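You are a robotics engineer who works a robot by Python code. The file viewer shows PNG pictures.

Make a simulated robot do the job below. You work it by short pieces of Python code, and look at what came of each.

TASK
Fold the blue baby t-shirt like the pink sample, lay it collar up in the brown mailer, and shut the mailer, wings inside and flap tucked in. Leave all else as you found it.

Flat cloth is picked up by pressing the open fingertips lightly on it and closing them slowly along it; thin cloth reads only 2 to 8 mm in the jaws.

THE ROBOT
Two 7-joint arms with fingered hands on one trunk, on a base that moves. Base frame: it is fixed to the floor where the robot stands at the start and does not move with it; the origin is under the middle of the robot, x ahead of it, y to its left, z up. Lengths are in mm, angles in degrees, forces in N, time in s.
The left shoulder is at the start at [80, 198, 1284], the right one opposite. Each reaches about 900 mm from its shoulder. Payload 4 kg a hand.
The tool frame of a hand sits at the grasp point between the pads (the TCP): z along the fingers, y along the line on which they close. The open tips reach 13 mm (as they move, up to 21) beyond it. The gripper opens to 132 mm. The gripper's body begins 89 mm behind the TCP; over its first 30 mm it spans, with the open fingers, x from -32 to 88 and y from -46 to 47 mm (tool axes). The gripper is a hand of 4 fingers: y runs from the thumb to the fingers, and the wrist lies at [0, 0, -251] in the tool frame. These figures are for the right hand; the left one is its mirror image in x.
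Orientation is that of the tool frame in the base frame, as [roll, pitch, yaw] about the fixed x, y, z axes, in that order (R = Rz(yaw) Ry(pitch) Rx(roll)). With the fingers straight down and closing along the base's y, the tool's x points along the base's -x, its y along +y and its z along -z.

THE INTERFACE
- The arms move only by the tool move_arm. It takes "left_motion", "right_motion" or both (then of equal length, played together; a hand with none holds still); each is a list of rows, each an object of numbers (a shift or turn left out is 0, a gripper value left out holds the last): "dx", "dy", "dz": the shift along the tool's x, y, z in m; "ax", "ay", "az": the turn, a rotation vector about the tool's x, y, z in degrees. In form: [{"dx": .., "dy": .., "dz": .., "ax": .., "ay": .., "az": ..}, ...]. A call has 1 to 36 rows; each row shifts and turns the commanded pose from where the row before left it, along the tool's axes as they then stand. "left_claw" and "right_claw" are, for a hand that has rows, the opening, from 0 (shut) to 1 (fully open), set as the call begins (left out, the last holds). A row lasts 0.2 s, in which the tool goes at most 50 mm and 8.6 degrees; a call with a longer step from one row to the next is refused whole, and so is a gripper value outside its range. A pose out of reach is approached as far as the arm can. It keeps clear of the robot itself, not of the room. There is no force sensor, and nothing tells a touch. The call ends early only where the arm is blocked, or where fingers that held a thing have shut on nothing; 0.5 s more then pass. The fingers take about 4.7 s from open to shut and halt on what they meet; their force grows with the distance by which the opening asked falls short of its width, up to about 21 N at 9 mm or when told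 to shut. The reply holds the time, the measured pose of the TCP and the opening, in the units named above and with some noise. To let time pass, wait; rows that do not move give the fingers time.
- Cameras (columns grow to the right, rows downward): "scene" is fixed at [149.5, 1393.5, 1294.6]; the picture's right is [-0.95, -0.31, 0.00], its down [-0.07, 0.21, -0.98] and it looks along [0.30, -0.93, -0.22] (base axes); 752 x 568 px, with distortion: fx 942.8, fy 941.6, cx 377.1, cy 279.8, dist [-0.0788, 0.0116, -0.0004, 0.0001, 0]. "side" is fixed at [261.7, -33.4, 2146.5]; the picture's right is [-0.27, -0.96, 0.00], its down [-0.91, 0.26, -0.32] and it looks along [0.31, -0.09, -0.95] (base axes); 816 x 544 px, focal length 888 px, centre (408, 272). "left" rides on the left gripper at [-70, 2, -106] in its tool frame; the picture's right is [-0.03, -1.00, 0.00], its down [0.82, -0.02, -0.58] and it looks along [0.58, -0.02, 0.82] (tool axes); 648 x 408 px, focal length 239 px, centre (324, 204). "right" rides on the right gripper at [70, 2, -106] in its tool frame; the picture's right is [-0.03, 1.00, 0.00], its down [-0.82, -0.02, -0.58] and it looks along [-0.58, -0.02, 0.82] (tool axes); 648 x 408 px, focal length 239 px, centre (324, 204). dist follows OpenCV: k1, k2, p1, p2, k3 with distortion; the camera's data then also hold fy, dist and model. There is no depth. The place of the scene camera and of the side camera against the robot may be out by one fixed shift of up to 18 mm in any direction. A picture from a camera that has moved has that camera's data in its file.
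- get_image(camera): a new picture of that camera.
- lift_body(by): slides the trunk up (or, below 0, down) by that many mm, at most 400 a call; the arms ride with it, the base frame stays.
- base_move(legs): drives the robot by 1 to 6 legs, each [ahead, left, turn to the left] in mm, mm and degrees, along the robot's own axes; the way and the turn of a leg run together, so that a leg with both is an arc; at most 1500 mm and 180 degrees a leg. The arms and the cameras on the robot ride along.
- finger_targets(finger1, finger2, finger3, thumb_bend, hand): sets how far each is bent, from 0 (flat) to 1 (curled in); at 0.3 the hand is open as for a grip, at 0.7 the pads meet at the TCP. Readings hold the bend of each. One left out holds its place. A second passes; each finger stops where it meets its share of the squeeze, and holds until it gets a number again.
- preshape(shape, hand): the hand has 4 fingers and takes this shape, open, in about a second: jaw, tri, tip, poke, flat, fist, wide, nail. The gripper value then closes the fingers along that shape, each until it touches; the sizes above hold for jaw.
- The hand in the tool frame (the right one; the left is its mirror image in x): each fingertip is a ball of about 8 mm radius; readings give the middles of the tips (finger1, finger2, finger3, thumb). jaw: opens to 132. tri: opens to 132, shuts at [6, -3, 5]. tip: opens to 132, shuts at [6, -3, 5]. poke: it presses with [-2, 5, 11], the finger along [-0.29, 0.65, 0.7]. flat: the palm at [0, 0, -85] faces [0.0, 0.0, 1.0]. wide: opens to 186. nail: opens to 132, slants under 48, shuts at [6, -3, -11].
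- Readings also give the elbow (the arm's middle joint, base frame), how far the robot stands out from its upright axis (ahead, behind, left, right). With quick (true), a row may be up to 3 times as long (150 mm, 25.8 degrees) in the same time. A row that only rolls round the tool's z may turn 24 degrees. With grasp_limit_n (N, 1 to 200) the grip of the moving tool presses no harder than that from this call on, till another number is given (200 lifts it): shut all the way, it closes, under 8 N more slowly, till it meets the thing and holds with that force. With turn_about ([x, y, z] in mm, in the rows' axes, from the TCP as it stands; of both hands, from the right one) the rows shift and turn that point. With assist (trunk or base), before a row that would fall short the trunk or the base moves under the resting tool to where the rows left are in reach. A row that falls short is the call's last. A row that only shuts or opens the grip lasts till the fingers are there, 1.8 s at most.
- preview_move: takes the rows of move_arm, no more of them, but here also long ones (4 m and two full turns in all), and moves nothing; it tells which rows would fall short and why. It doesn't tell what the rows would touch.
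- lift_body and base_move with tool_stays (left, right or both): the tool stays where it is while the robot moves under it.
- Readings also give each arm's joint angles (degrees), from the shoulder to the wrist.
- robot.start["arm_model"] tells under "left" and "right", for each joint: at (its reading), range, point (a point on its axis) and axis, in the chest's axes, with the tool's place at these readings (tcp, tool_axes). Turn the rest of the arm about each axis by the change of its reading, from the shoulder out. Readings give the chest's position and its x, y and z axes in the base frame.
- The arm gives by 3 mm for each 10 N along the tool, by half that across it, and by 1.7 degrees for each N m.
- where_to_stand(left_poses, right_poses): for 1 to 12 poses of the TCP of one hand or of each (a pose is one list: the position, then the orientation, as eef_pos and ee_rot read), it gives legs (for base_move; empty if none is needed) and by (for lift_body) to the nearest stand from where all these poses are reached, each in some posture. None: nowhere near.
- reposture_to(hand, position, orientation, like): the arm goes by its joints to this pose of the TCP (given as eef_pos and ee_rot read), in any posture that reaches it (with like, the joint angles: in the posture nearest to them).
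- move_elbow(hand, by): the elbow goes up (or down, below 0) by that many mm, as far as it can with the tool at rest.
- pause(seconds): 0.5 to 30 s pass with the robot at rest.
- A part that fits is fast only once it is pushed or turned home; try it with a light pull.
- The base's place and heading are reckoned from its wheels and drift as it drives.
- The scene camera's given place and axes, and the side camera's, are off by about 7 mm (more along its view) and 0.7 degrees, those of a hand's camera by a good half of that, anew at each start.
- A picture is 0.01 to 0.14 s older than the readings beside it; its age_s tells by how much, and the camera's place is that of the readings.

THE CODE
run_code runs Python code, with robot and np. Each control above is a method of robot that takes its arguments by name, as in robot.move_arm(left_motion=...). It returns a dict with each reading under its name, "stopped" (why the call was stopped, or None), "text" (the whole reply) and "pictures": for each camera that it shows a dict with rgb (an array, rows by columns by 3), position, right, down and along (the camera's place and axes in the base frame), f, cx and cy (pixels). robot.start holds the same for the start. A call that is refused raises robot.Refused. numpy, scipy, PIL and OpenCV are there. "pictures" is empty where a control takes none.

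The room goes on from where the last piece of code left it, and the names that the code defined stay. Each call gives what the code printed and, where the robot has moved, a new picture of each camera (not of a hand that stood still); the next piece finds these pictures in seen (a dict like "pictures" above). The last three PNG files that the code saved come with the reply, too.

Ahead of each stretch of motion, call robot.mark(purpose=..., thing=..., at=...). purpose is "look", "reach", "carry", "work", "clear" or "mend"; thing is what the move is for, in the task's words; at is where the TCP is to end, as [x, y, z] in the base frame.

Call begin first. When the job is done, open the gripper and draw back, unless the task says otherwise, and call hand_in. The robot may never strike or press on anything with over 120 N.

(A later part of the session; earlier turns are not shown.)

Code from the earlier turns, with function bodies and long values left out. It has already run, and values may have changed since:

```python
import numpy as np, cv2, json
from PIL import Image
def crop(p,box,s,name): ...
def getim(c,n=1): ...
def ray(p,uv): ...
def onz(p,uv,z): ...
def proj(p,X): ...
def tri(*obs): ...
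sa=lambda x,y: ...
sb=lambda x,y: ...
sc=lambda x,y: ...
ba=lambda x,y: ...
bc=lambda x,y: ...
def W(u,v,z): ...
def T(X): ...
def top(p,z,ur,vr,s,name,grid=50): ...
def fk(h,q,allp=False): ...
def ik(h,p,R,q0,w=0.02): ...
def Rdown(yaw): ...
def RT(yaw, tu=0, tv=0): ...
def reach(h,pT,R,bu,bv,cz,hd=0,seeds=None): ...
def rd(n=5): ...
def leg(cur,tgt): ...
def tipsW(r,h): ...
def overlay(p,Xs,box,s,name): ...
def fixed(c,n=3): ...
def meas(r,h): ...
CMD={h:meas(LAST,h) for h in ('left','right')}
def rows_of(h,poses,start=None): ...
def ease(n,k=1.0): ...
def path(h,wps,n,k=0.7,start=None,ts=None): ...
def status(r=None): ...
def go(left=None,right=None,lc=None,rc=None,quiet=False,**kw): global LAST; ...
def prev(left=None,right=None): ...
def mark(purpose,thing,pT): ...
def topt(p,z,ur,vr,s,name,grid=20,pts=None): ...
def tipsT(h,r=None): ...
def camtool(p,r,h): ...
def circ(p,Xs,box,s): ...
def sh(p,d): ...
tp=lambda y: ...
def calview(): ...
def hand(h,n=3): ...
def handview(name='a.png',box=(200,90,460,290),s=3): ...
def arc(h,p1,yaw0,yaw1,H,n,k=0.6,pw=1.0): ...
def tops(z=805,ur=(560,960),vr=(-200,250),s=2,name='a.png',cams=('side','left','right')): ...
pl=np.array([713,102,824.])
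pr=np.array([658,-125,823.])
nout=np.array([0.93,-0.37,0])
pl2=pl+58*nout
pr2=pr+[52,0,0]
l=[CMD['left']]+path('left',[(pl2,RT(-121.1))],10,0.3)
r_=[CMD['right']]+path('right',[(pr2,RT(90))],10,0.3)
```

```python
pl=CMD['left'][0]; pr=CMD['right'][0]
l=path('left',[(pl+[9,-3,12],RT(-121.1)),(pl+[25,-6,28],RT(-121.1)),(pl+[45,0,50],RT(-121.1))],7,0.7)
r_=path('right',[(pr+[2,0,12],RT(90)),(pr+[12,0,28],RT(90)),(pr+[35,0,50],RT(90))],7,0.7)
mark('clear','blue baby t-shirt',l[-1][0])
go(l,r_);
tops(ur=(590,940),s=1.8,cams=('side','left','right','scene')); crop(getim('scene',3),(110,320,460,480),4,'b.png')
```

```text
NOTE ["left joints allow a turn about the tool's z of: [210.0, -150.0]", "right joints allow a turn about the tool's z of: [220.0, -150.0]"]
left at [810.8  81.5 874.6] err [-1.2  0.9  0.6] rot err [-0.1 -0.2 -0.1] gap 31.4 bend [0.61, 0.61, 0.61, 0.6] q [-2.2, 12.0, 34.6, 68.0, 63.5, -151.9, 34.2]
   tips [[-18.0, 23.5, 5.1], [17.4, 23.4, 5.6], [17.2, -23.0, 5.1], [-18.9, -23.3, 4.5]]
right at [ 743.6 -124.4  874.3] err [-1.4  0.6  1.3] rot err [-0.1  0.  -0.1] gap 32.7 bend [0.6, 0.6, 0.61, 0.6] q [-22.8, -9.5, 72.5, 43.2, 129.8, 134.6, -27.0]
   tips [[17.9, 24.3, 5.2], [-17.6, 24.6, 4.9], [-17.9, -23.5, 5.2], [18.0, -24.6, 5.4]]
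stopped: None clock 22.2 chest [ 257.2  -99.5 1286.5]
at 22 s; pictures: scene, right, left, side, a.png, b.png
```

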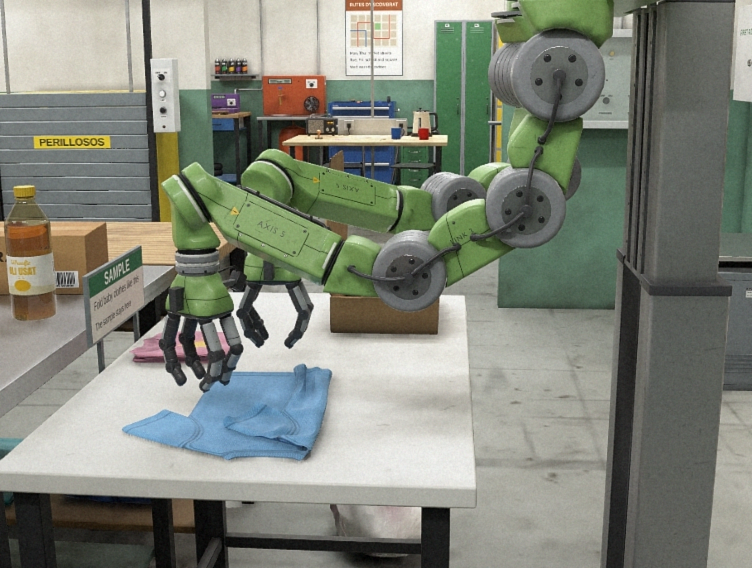

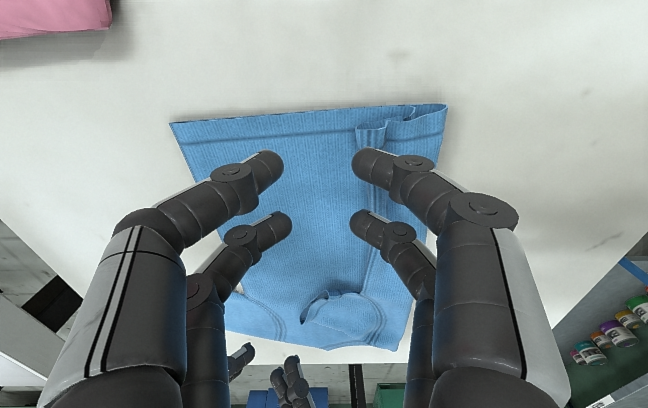

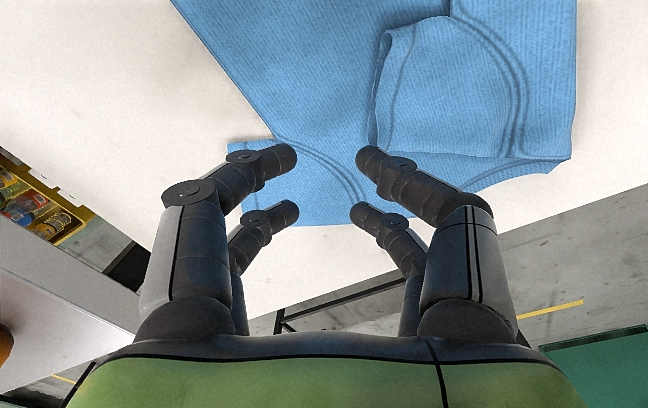

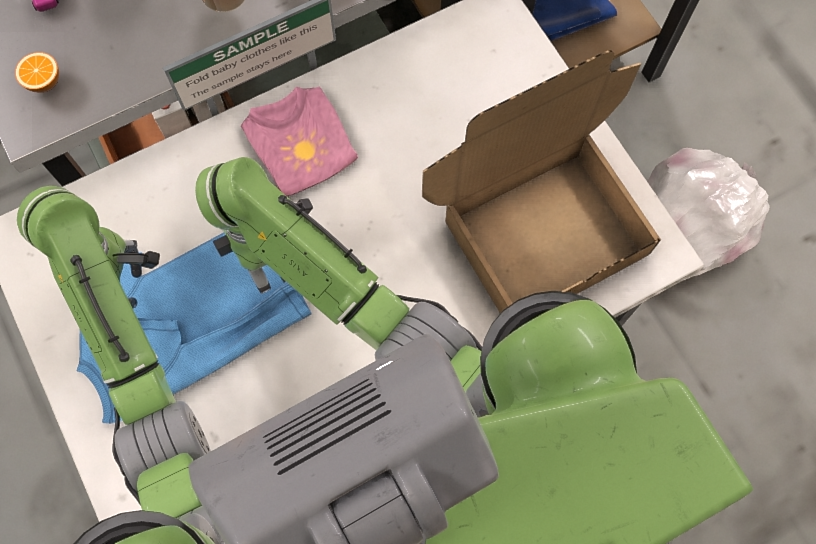

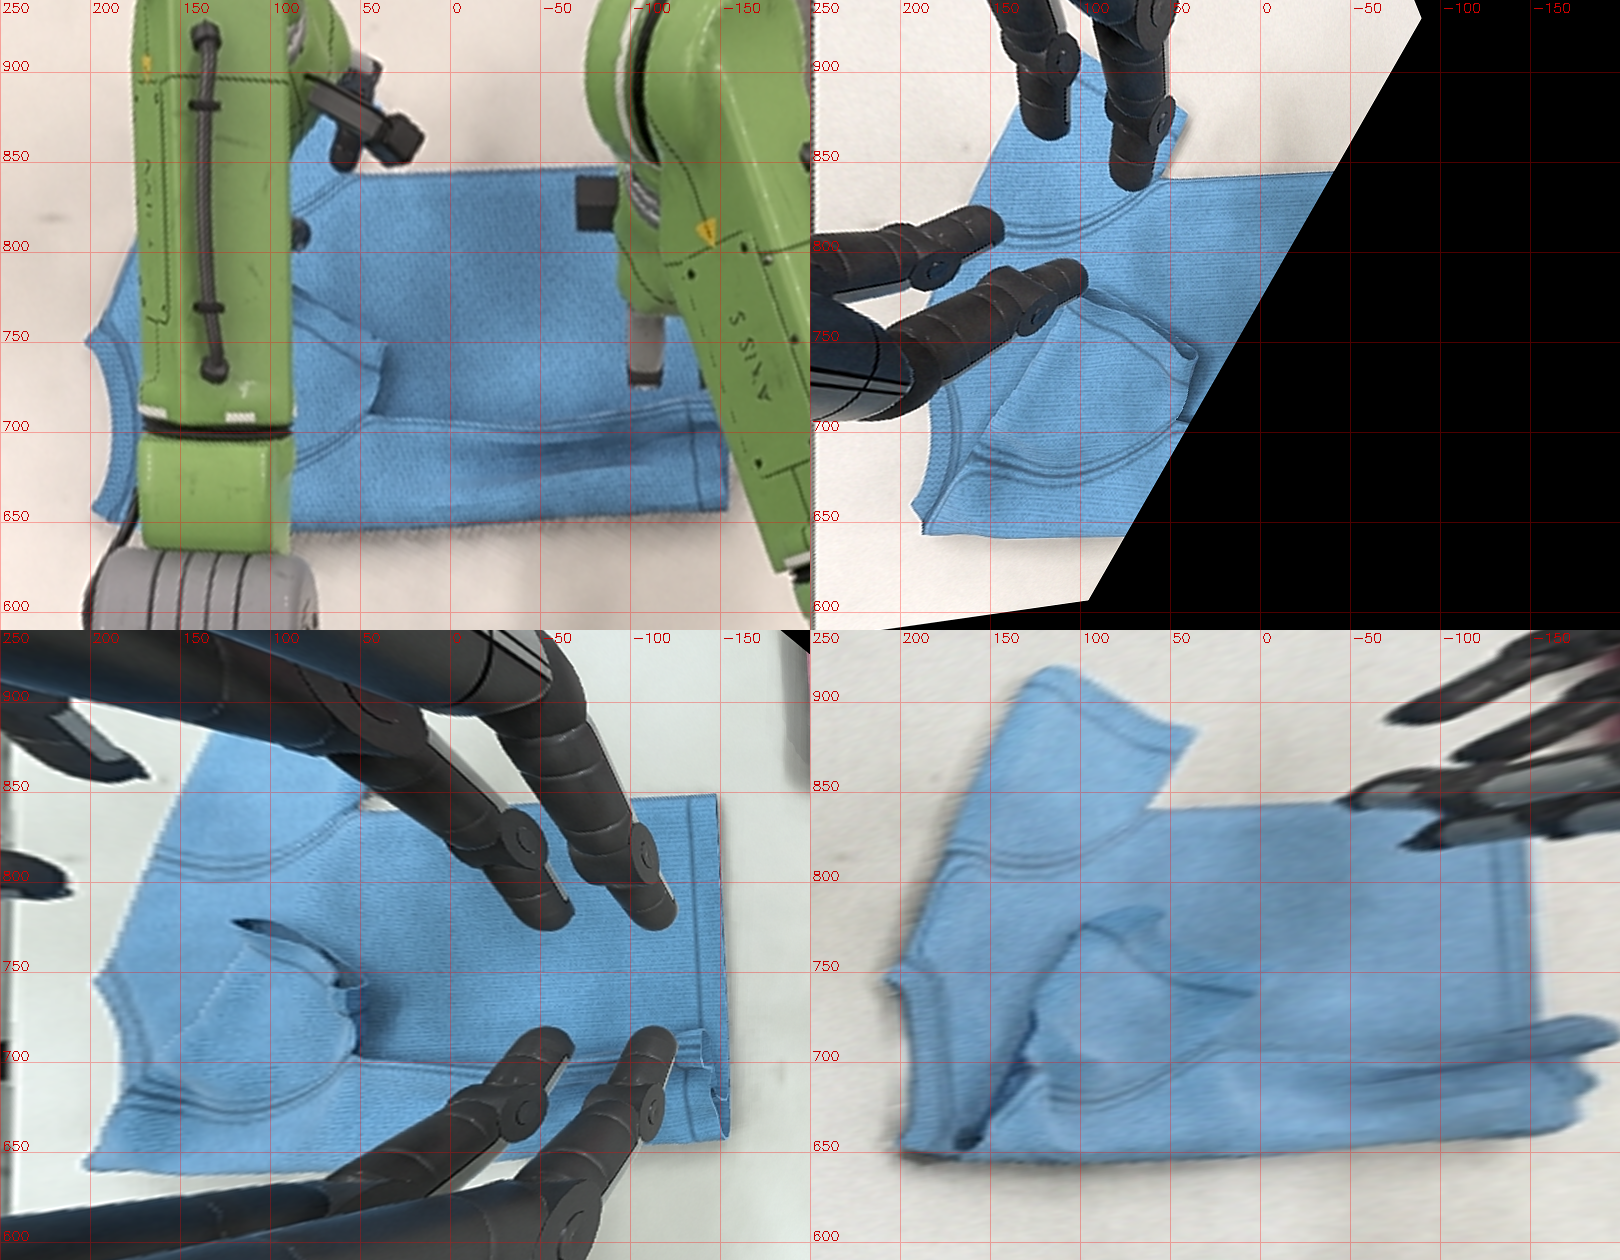

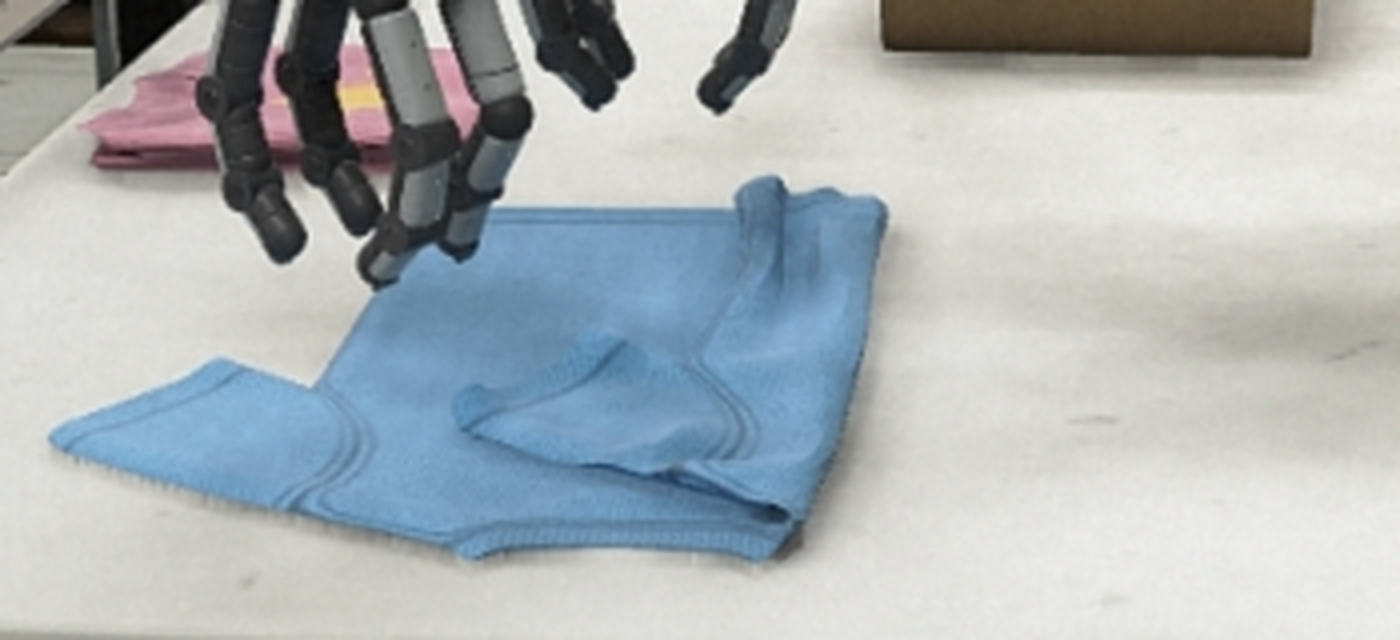

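```python
Rr=hand('right',4); Cc=fixed('scene',4)
crop(Rr,(330,85,470,185),8,'a.png'); crop(Cc,(260,345,350,415),12,'b.png'); crop(getim('side',4),(150,240,330,400),6,'c.png')
```

```text
at 22 s; pictures: a.png, b.png, c.png
```

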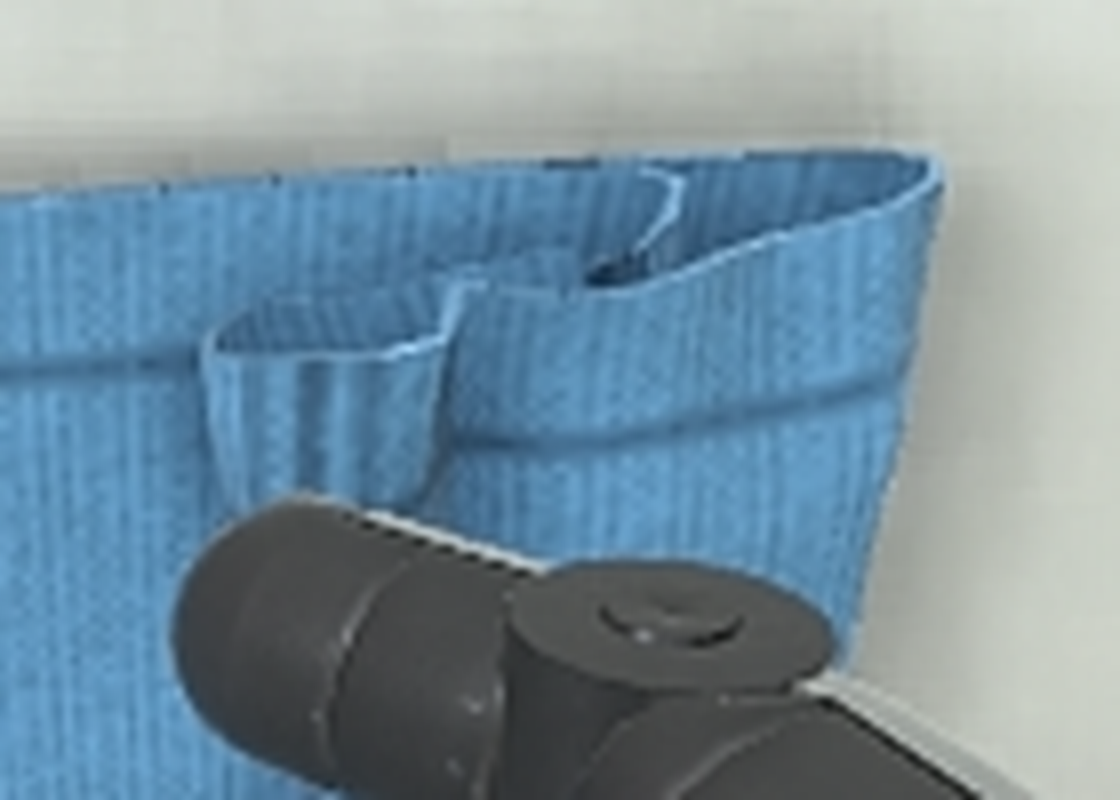

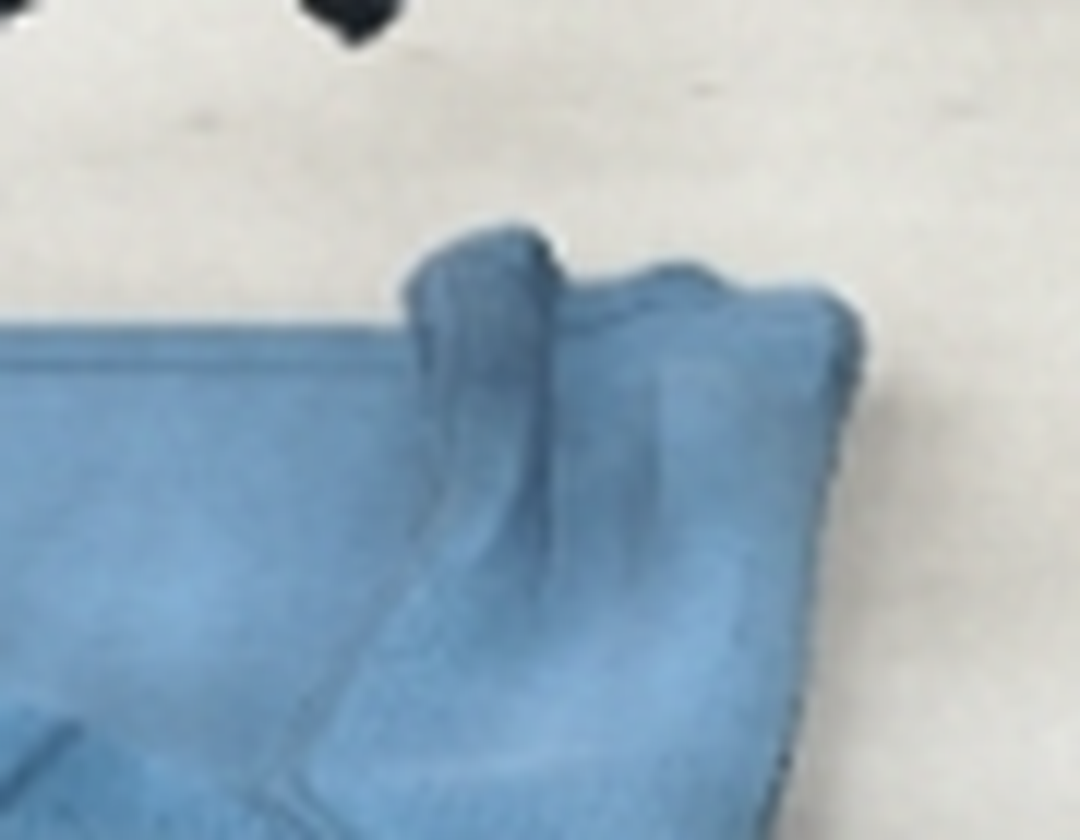

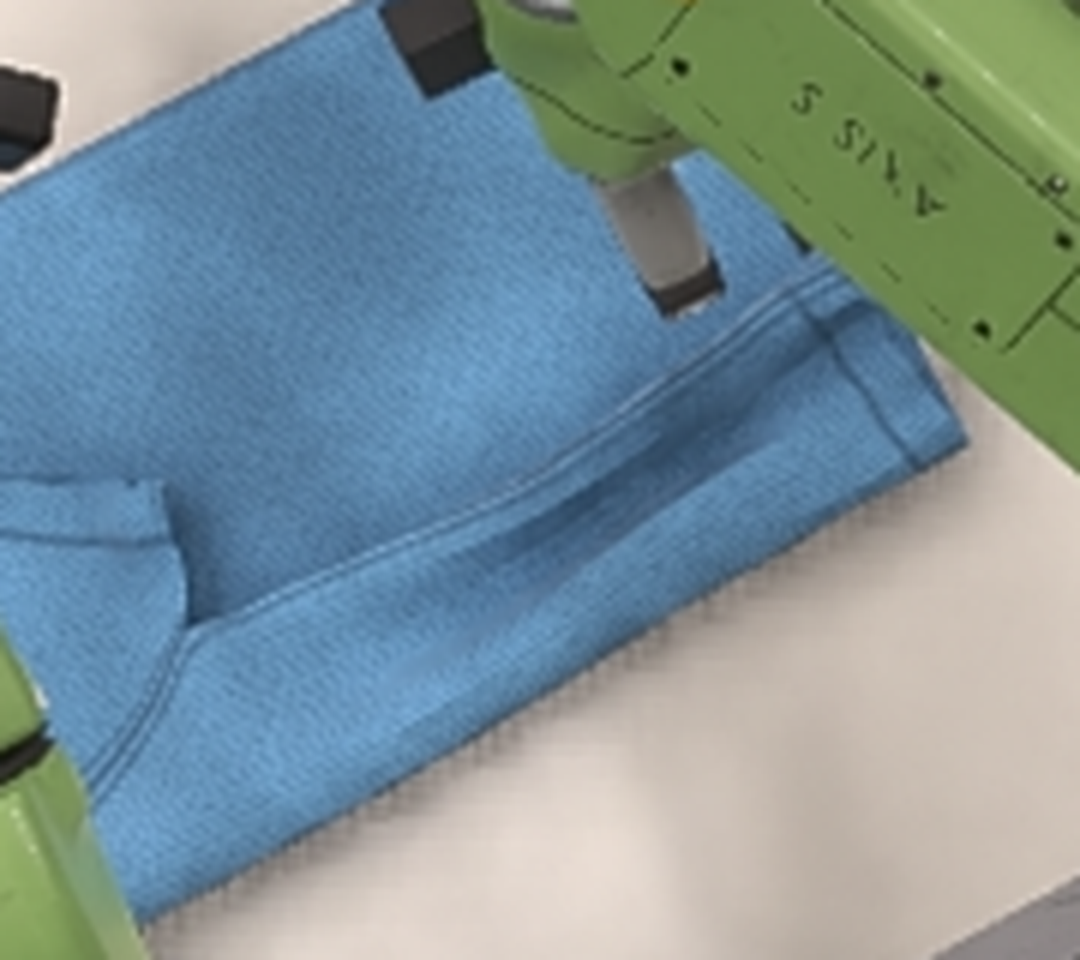

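```python
nin=np.array([-0.874,0.486,0])
pl=np.array([904.5,83.5,834])+21.5*nin; pr=np.array([850.5-21.5,-121,834])
l=path('left',[(pl+[-25,-4,28],RT(-120)),(pl,RT(-119))],6); r_=path('right',[(pr+[-25,0,28],RT(91)),(pr,RT(92))],6)
prev(l,r_)
mark('reach','blue baby t-shirt',pl)
go(l,r_);
a=topt(hand('left'),804,(810,960),(10,170),4,'a.png',20,tipsT('left'))
b=topt(hand('right'),804,(750,900),(-190,-30),4,'a.png',20,tipsT('right'))
Image.fromarray(np.hstack([a,b])).save('a.png')
```

```text
preview: every row is in reach
left fingertips at the last pose, as now bent (base frame): [[857.0, 271.0, 831.0], [867.0, 306.0, 831.0], [821.0, 319.0, 831.0], [811.0, 283.0, 831.0]]
right fingertips at the last pose, as now bent (base frame): [[815.0, 49.0, 831.0], [806.0, 84.0, 831.0], [852.0, 97.0, 831.0], [861.0, 62.0, 831.0]]
NOTE ["left joints allow a turn about the tool's z of: [190.0, -160.0]", "right joints allow a turn about the tool's z of: [200.0, -150.0]"]
left at [884.1  94.2 835.3] err [-1.6  0.3  1.3] rot err [ 0.  -0.4 -0.2] gap 31.4 bend [0.61, 0.61, 0.61, 0.6] q [-0.7, 33.1, 14.4, 54.8, 45.2, -127.3, 16.5]
   tips [[-18.0, 23.5, 5.1], [17.4, 23.4, 5.6], [17.2, -23.0, 5.1], [-18.9, -23.3, 4.5]]
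right at [ 828.1 -121.   835.5] err [-0.9 -0.   1.5] rot err [-0.3 -0.3 -0.2] gap 32.7 bend [0.6, 0.6, 0.61, 0.6] q [-19.6, 15.6, 49.1, 32.6, 138.9, 119.7, -22.6]
   tips [[17.9, 24.3, 5.2], [-17.6, 24.6, 4.9], [-17.9, -23.5, 5.2], [18.0, -24.6, 5.4]]
stopped: None clock 24.4 chest [ 258.3  -99.4 1286.5]
at 24 s; pictures: scene, right, left, side, a.png
```

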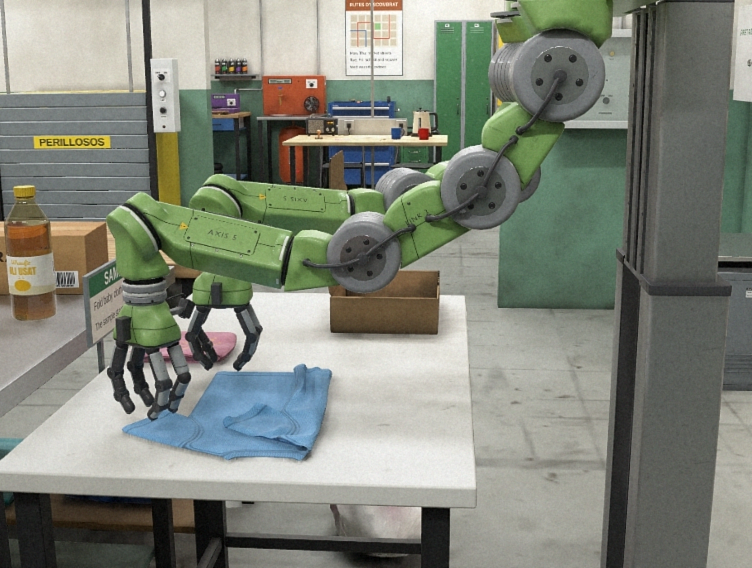

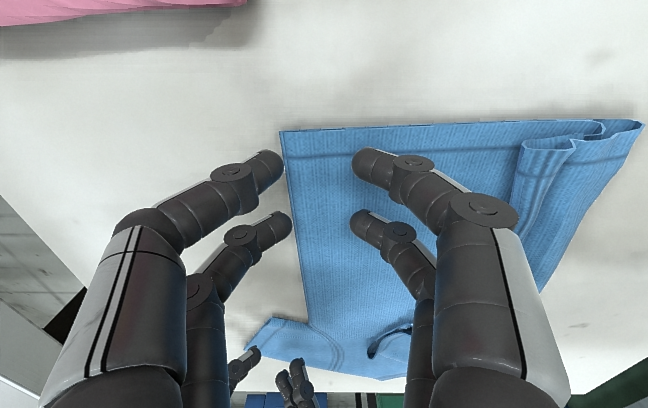

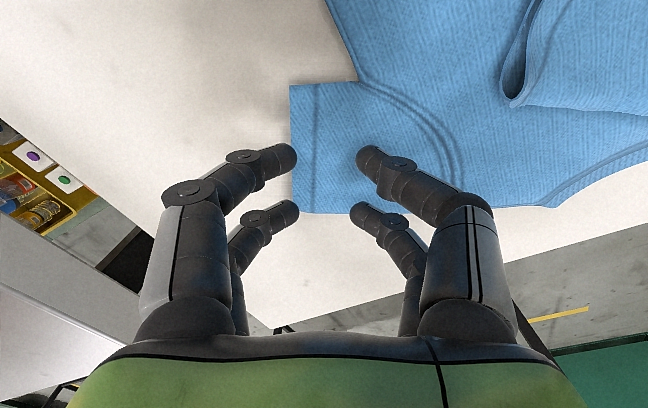

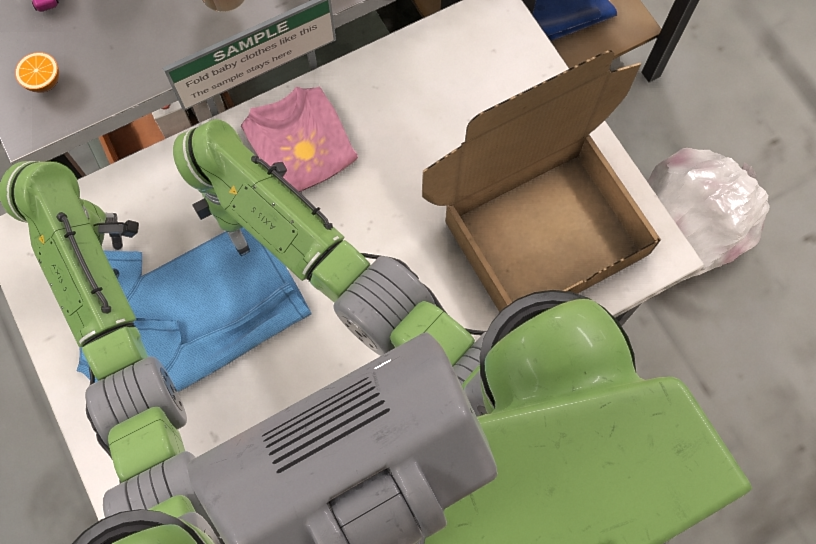

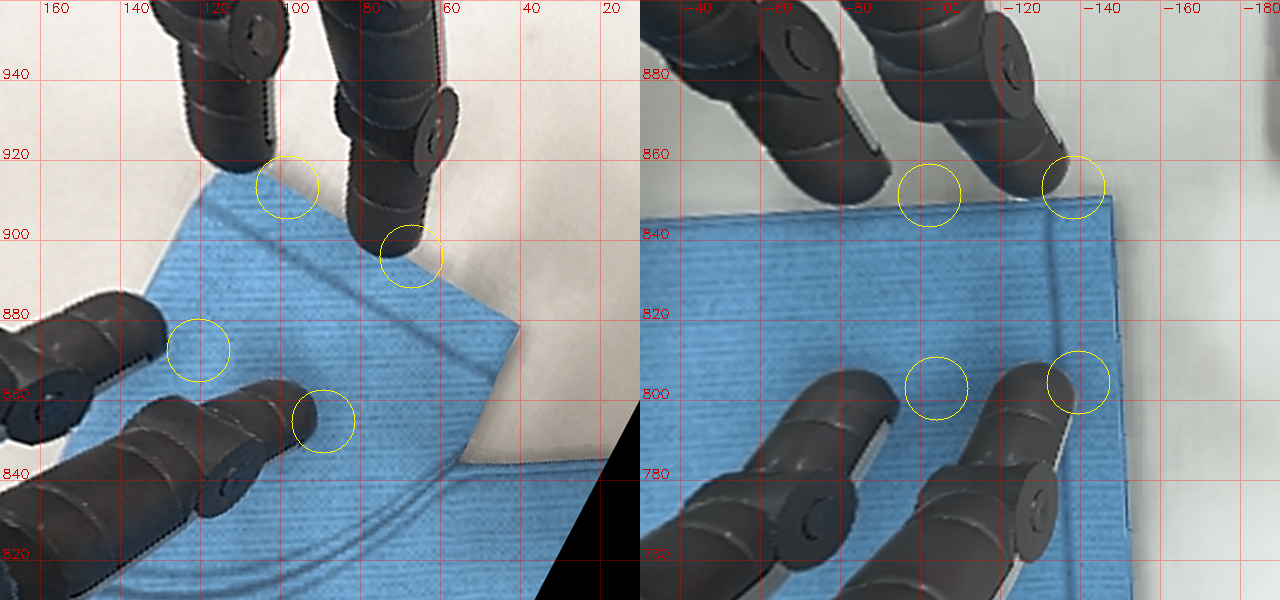

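```python
pl=CMD['left'][0]+1.0*nin; pl[2]=813.2; pr=CMD['right'][0]+[-2.5,0,0]; pr[2]=813.0
mark('reach','blue baby t-shirt',pl)
go(path('left',[(pl,RT(-120))],3,1),path('right',[(pr,RT(92))],3,1));
pl=pl+14*nin+[0,0,-0.3]; pr=pr+[-14,-0.5,-0.3]
mark('work','blue baby t-shirt',pl)
l=path('left',[(pl,RT(-120))],6,0); r_=path('right',[(pr,RT(92))],6,0)
go(l+[l[-1]],r_+[r_[-1]],0,0);
handview()
```

```text
NOTE ["left joints allow a turn about the tool's z of: [180.0, -160.0]", "right joints allow a turn about the tool's z of: [200.0, -160.0]"]
left at [883.8  94.6 816.3] err [-1.1  0.2  3.1] rot err [-0.1 -0.3  0.2] gap 31.4 bend [0.61, 0.61, 0.61, 0.6] q [-0.6, 33.9, 11.9, 53.6, 42.5, -122.6, 12.9]
   tips [[-18.6, 23.3, 4.7], [17.4, 23.4, 5.6], [17.2, -23.0, 5.1], [-18.9, -23.3, 4.5]]
right at [ 825.7 -120.8  815.1] err [-0.8  0.2  2.1] rot err [-0.2 -0.3 -0.2] gap 32.7 bend [0.61, 0.6, 0.61, 0.6] q [-19.8, 15.7, 46.1, 33.3, 140.9, 116.2, -20.6]
   tips [[17.9, 24.3, 5.2], [-17.6, 24.6, 4.9], [-17.9, -23.5, 5.2], [18.0, -24.6, 5.4]]
stopped: None clock 25.2 chest [ 257.8  -99.5 1286.6]
NOTE ["left joints allow a turn about the tool's z of: [180.0, -160.0]", "right joints allow a turn about the tool's z of: [200.0, -160.0]"]
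left at [871.4 101.4 817.8] err [-1.2  0.1  4.9] rot err [-0.  -0.4  0.2] gap 0.0 bend [0.68, 0.68, 0.7, 0.7] q [0.1, 30.3, 14.1, 56.7, 44.0, -125.2, 13.8]
   tips [[-17.8, 9.0, 7.0], [17.8, 9.9, 7.5], [17.9, -7.2, 6.5], [-19.3, -6.6, 6.8]]
right at [ 811.3 -120.9  816.2] err [-1.2  0.6  3.5] rot err [-0.2 -0.4 -0.2] gap 0.0 bend [0.68, 0.69, 0.68, 0.7] q [-20.3, 11.6, 49.1, 35.6, 139.9, 118.0, -21.0]
   tips [[18.4, 11.0, 7.2], [-18.5, 8.3, 7.7], [-18.6, -8.8, 6.4], [18.2, -6.3, 7.4]]
stopped: None clock 27.1 chest [ 256.1  -99.9 1286.6]
at 27 s; pictures: scene, right, left, side, a.png
```

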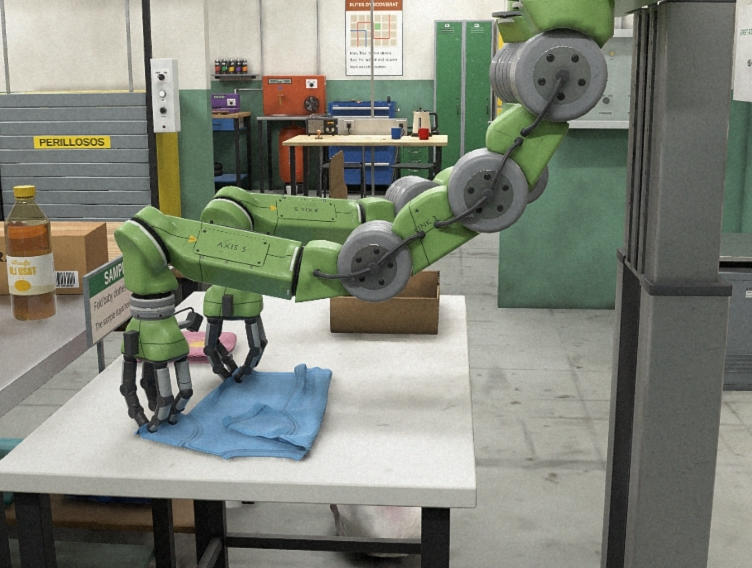

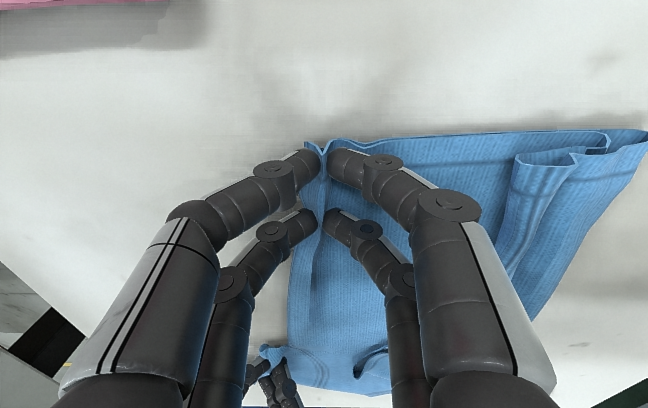

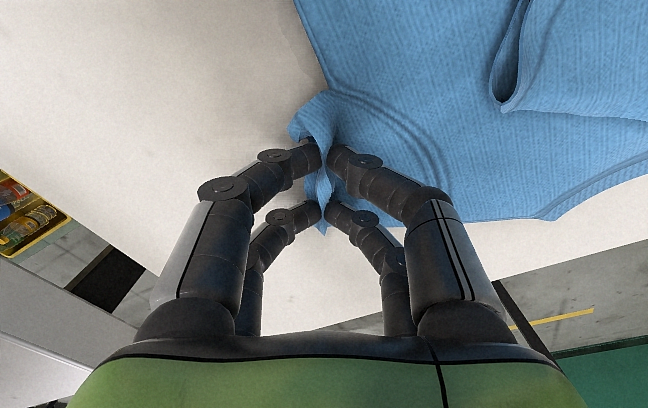

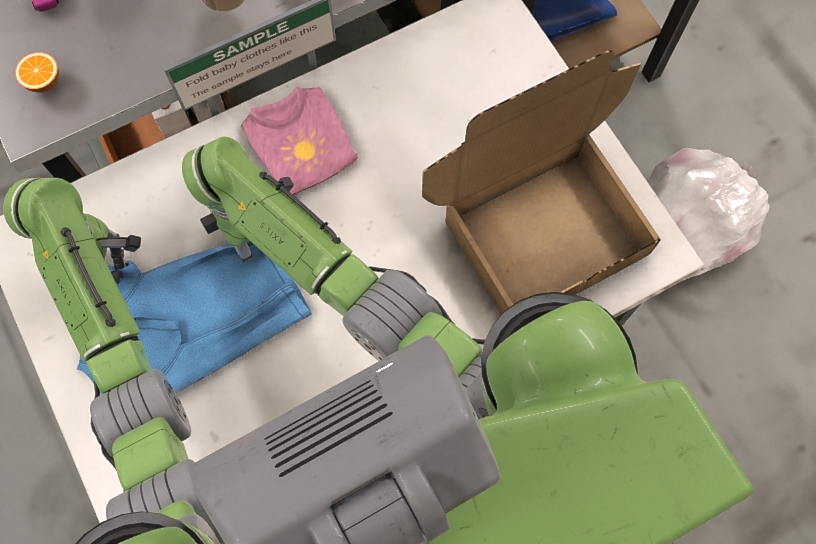

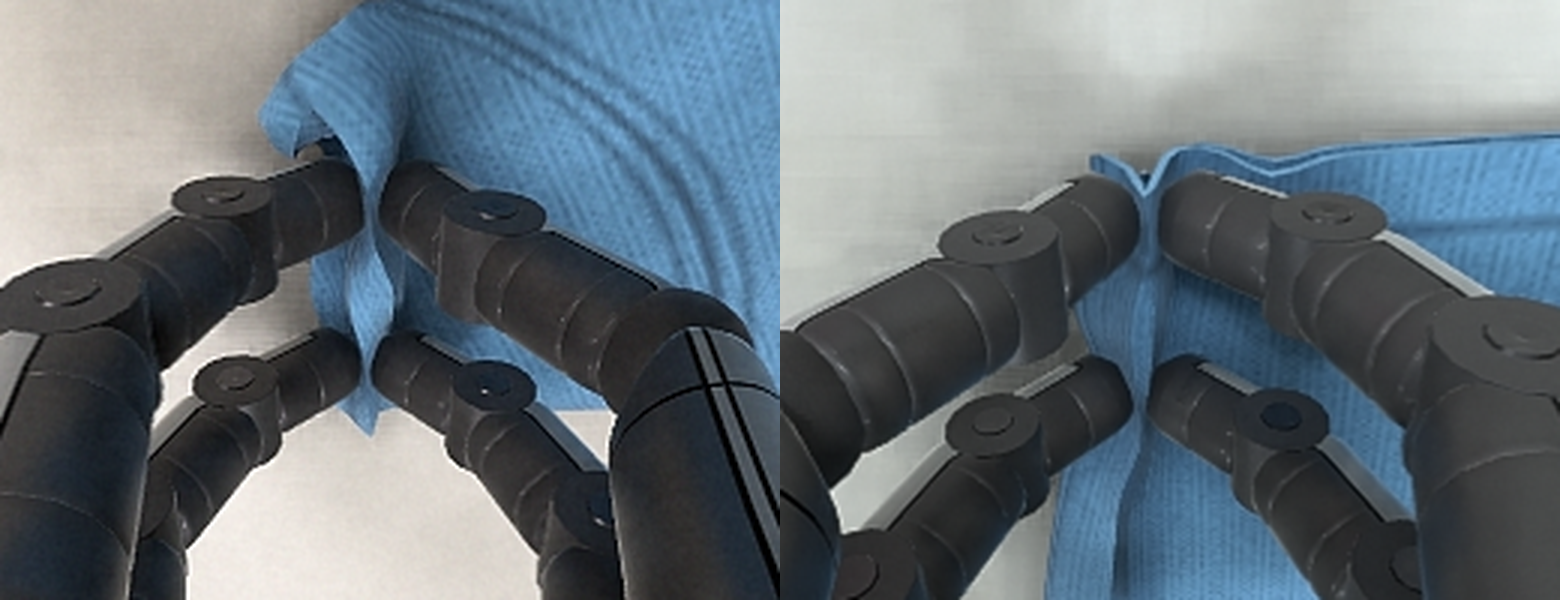

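```python
def arc(h,p1,yaw0,yaw1,H,n,k=0.6,tu=(0,0),tv=(0,0)):
    p0=CMD[h][0]; p1=np.array(p1,float); out=[]
    for t in ease(n,k):
        s=(1-np.cos(np.pi*t))/2*0.6+0.4*t
        p=p0+(p1-p0)*s; p[2]+=H*np.sin(np.pi*min(t,1))
        out.append((p,RT(yaw0+(yaw1-yaw0)*s,tu[0]+(tu[1]-tu[0])*s,tv[0]+(tv[1]-tv[0])*s)))
    return out
pl=np.array([724,101,836.]); pr=np.array([770,-124,826.])
l=arc('left',pl,-120,-60,56,17,tu=(0,-30)); r_=arc('right',pr,92,92,17,17,tu=(0,-30))
prev(l,r_)
mark('work','blue baby t-shirt',pl)
go(l,r_);
tops(ur=(590,940),s=1.8,cams=('side','left','right','scene')); crop(getim('scene',3),(110,320,460,480),4,'b.png')
```

```text
preview: every row is in reach
left fingertips at the last pose, as now bent (base frame): [[699.0, 258.0, 841.0], [677.0, 285.0, 832.0], [667.0, 275.0, 825.0], [690.0, 247.0, 834.0]]
right fingertips at the last pose, as now bent (base frame): [[775.0, 37.0, 817.0], [769.0, 73.0, 818.0], [782.0, 76.0, 825.0], [789.0, 41.0, 825.0]]
NOTE ["left joints allow a turn about the tool's z of: [230.0, -110.0]", "right joints allow a turn about the tool's z of: [170.0, -180.0]"]
left at [722.5 101.6 837.8] err [-1.5  0.6  1.8] rot err [-0.1 -0.2 -0.3] gap 0.0 bend [0.69, 0.69, 0.7, 0.7] q [0.7, -23.5, 23.4, 114.3, 31.9, -101.0, 60.1]
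   tips [[-17.8, 9.0, 7.0], [17.6, 9.2, 5.7], [18.2, -6.0, 6.3], [-17.7, -5.6, 6.1]]
right at [ 769.4 -123.8  827.2] err [-0.6  0.2  1.2] rot err [-0.   0.1  0.2] gap 0.0 bend [0.69, 0.7, 0.69, 0.7] q [-29.1, -25.3, 57.3, 71.2, 138.2, 91.8, -0.1]
   tips [[18.2, 10.2, 6.0], [-17.7, 7.5, 6.5], [-17.7, -8.1, 6.7], [18.2, -5.0, 6.7]]
stopped: None clock 31.5 chest [ 255.4  -99.6 1285.8]
at 32 s; pictures: scene, right, left, side, a.png, b.png
```

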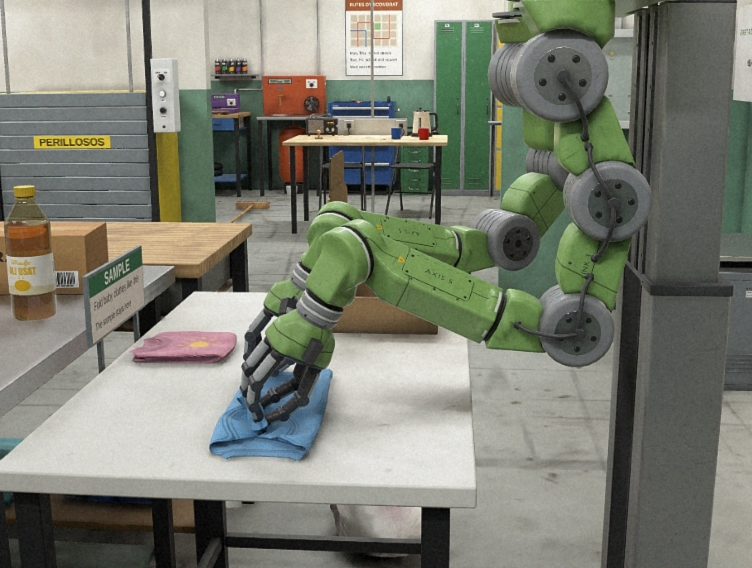

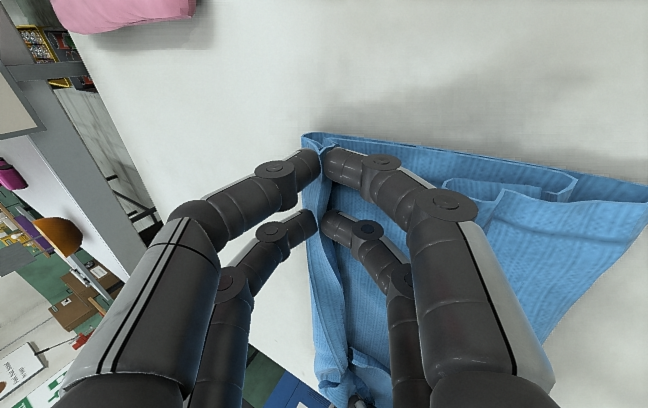

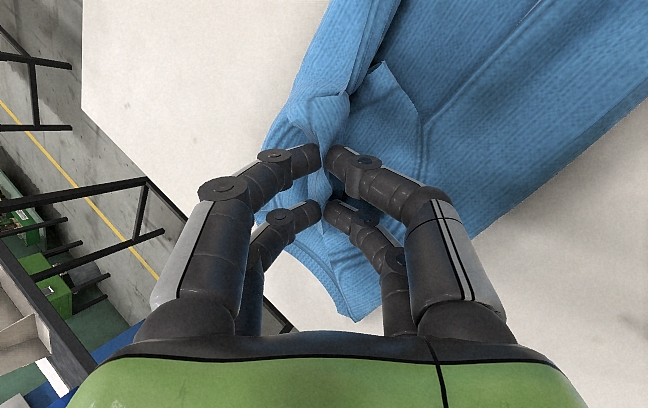

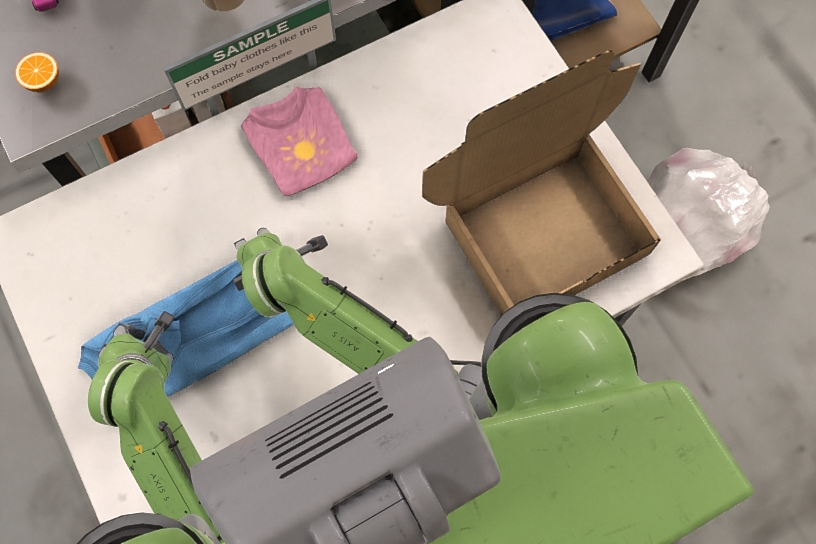

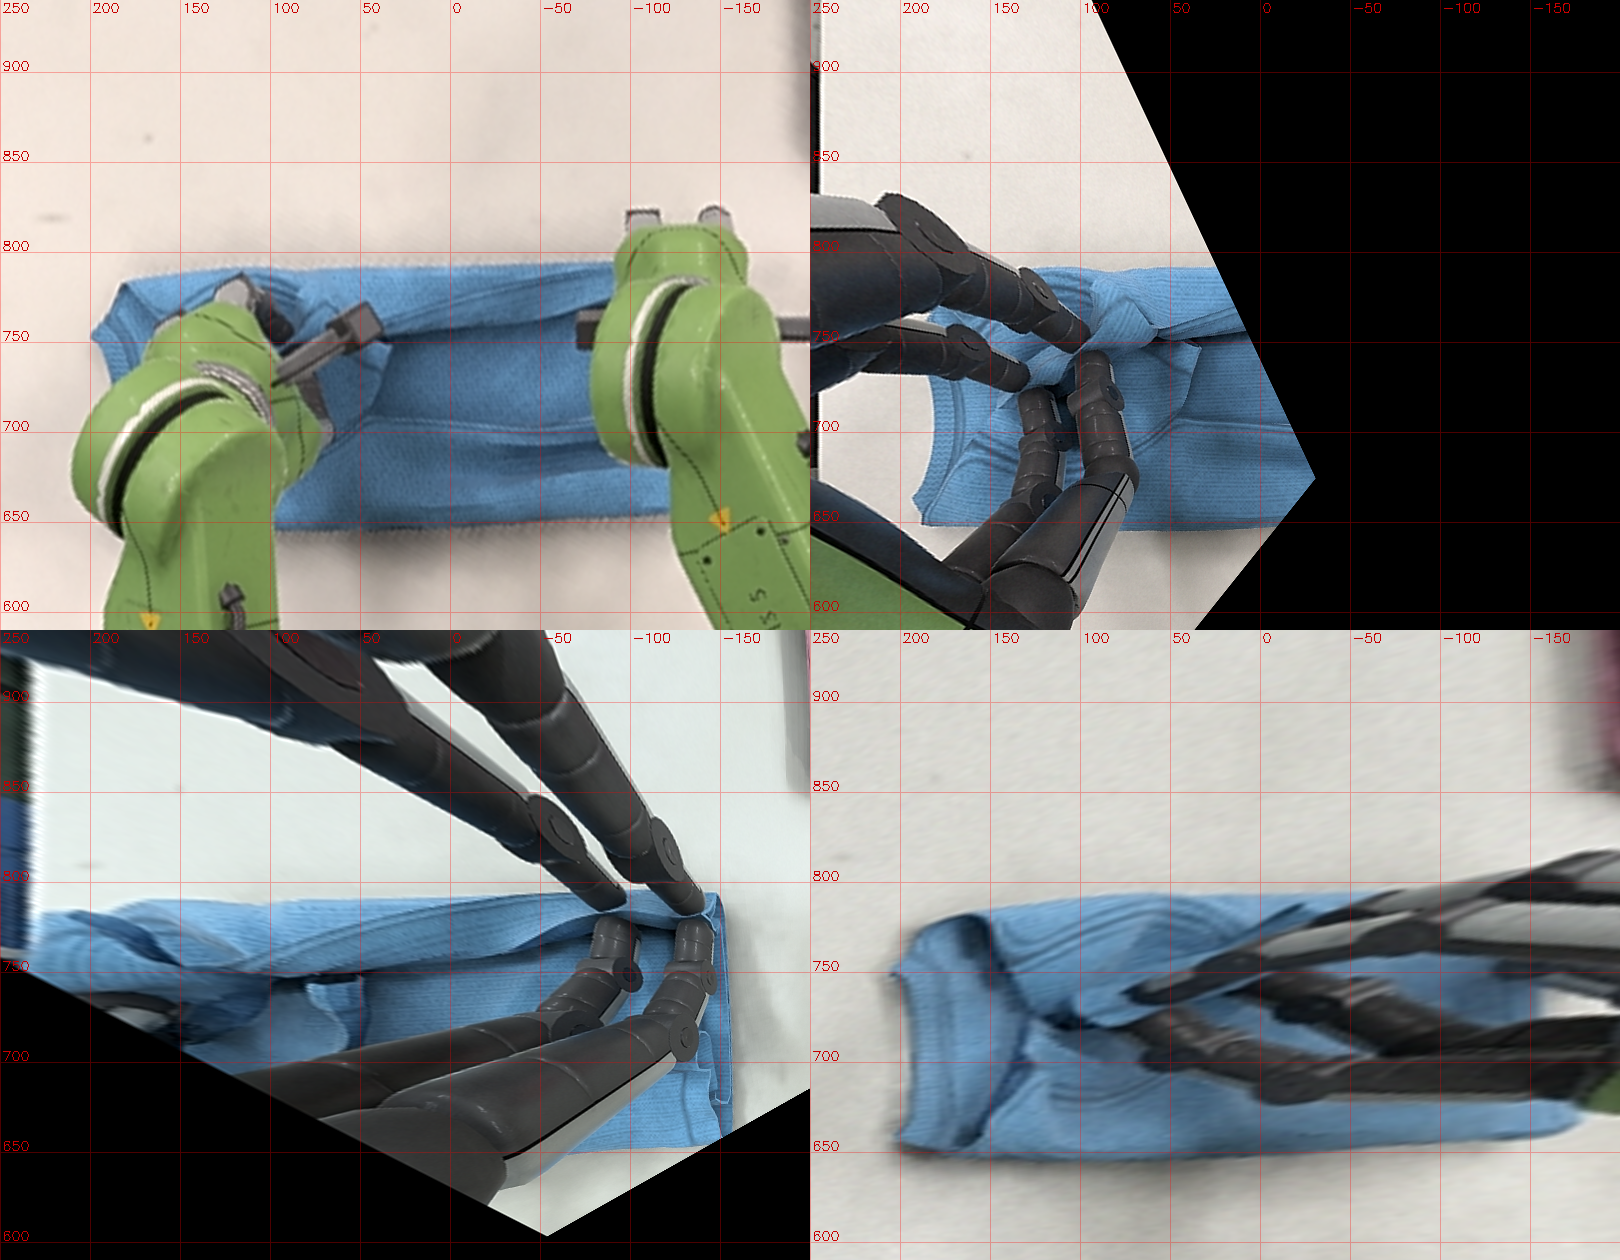

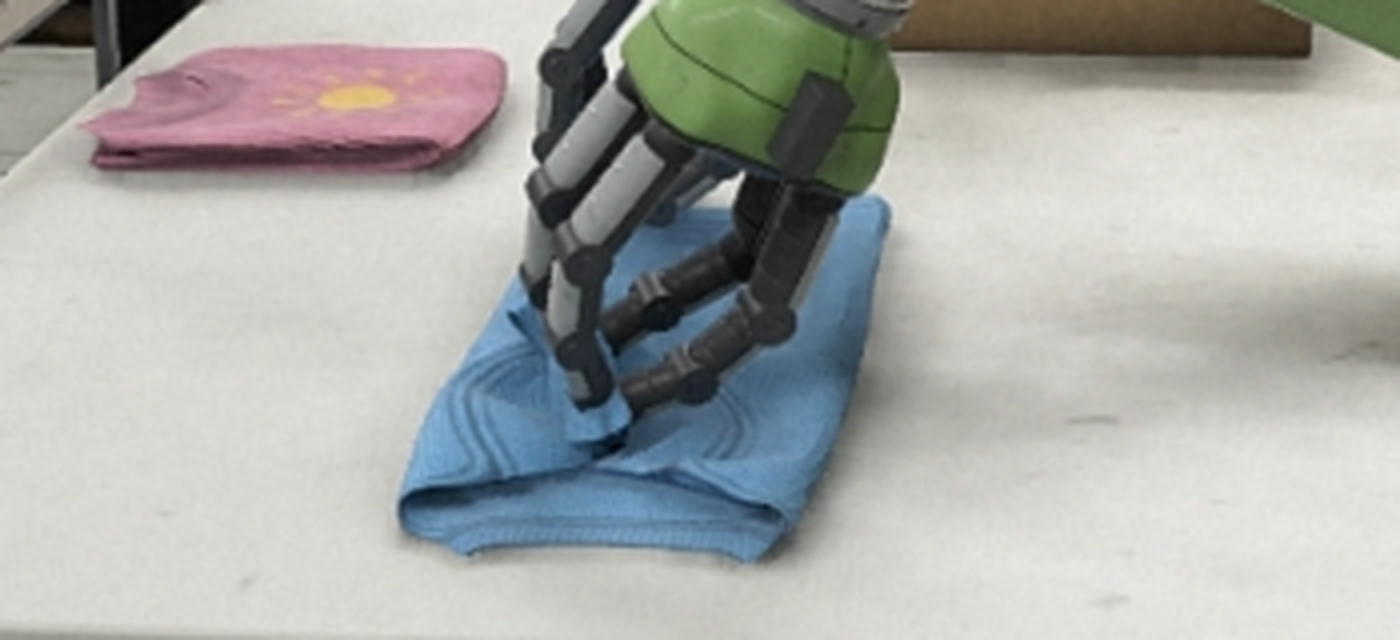

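```python
pl=np.array([717,100,835.]); pr=np.array([756,-124,825.])
mark('work','blue baby t-shirt',pl)
go(path('left',[(pl,RT(-60,-30))],3,1),path('right',[(pr,RT(92,-30))],3,1),quiet=True)
l=[CMD['left']]+path('left',[((698,91,840),RT(-60,-18)),((676,80,848),RT(-60,-5)),((664,78,880),RT(-60,0))],11,0.4,ts=[0.33,0.68,1])
r_=[CMD['right']]+path('right',[((745,-124,829),RT(92,-15)),((733,-124,835),RT(92,-2)),((726,-124,866),RT(92,0))],11,0.4,ts=[0.33,0.68,1])
mark('clear','blue baby t-shirt',l[-1][0])
go(l,r_,26/132,16/132);
tops(ur=(590,860),s=1.8,cams=('side','left','right','scene')); crop(getim('scene',3),(170,320,390,480),6,'b.png')
```

```text
NOTE ["left joints allow a turn about the tool's z of: [230.0, -110.0]", "right joints allow a turn about the tool's z of: [170.0, -180.0]"]
NOTE ["left joints allow a turn about the tool's z of: [280.0, -90.0]", "right joints allow a turn about the tool's z of: [220.0, -150.0]"]
left at [662.5  78.7 881.8] err [-1.5  0.7  1.8] rot err [ 0.1 -0.3 -0.2] gap 26.7 bend [0.62, 0.62, 0.62, 0.62] q [-3.7, -28.7, 61.7, 85.5, 74.3, -164.1, 107.6]
   tips [[-19.0, 20.8, 5.7], [18.3, 21.6, 5.5], [17.0, -20.6, 5.2], [-18.0, -21.1, 5.0]]
right at [ 725.1 -123.7  867.1] err [-0.9  0.3  1.1] rot err [-0.2 -0.  -0.1] gap 16.2 bend [0.65, 0.65, 0.65, 0.65] q [-23.9, -13.7, 72.5, 47.4, 129.6, 134.8, -28.1]
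   tips [[18.2, 15.9, 4.6], [-17.5, 16.5, 4.9], [-17.8, -16.6, 5.4], [17.8, -15.7, 4.6]]
stopped: None clock 36.2 chest [ 256.1  -99.5 1288.1]
at 36 s; pictures: scene, right, left, side, a.png, b.png
```

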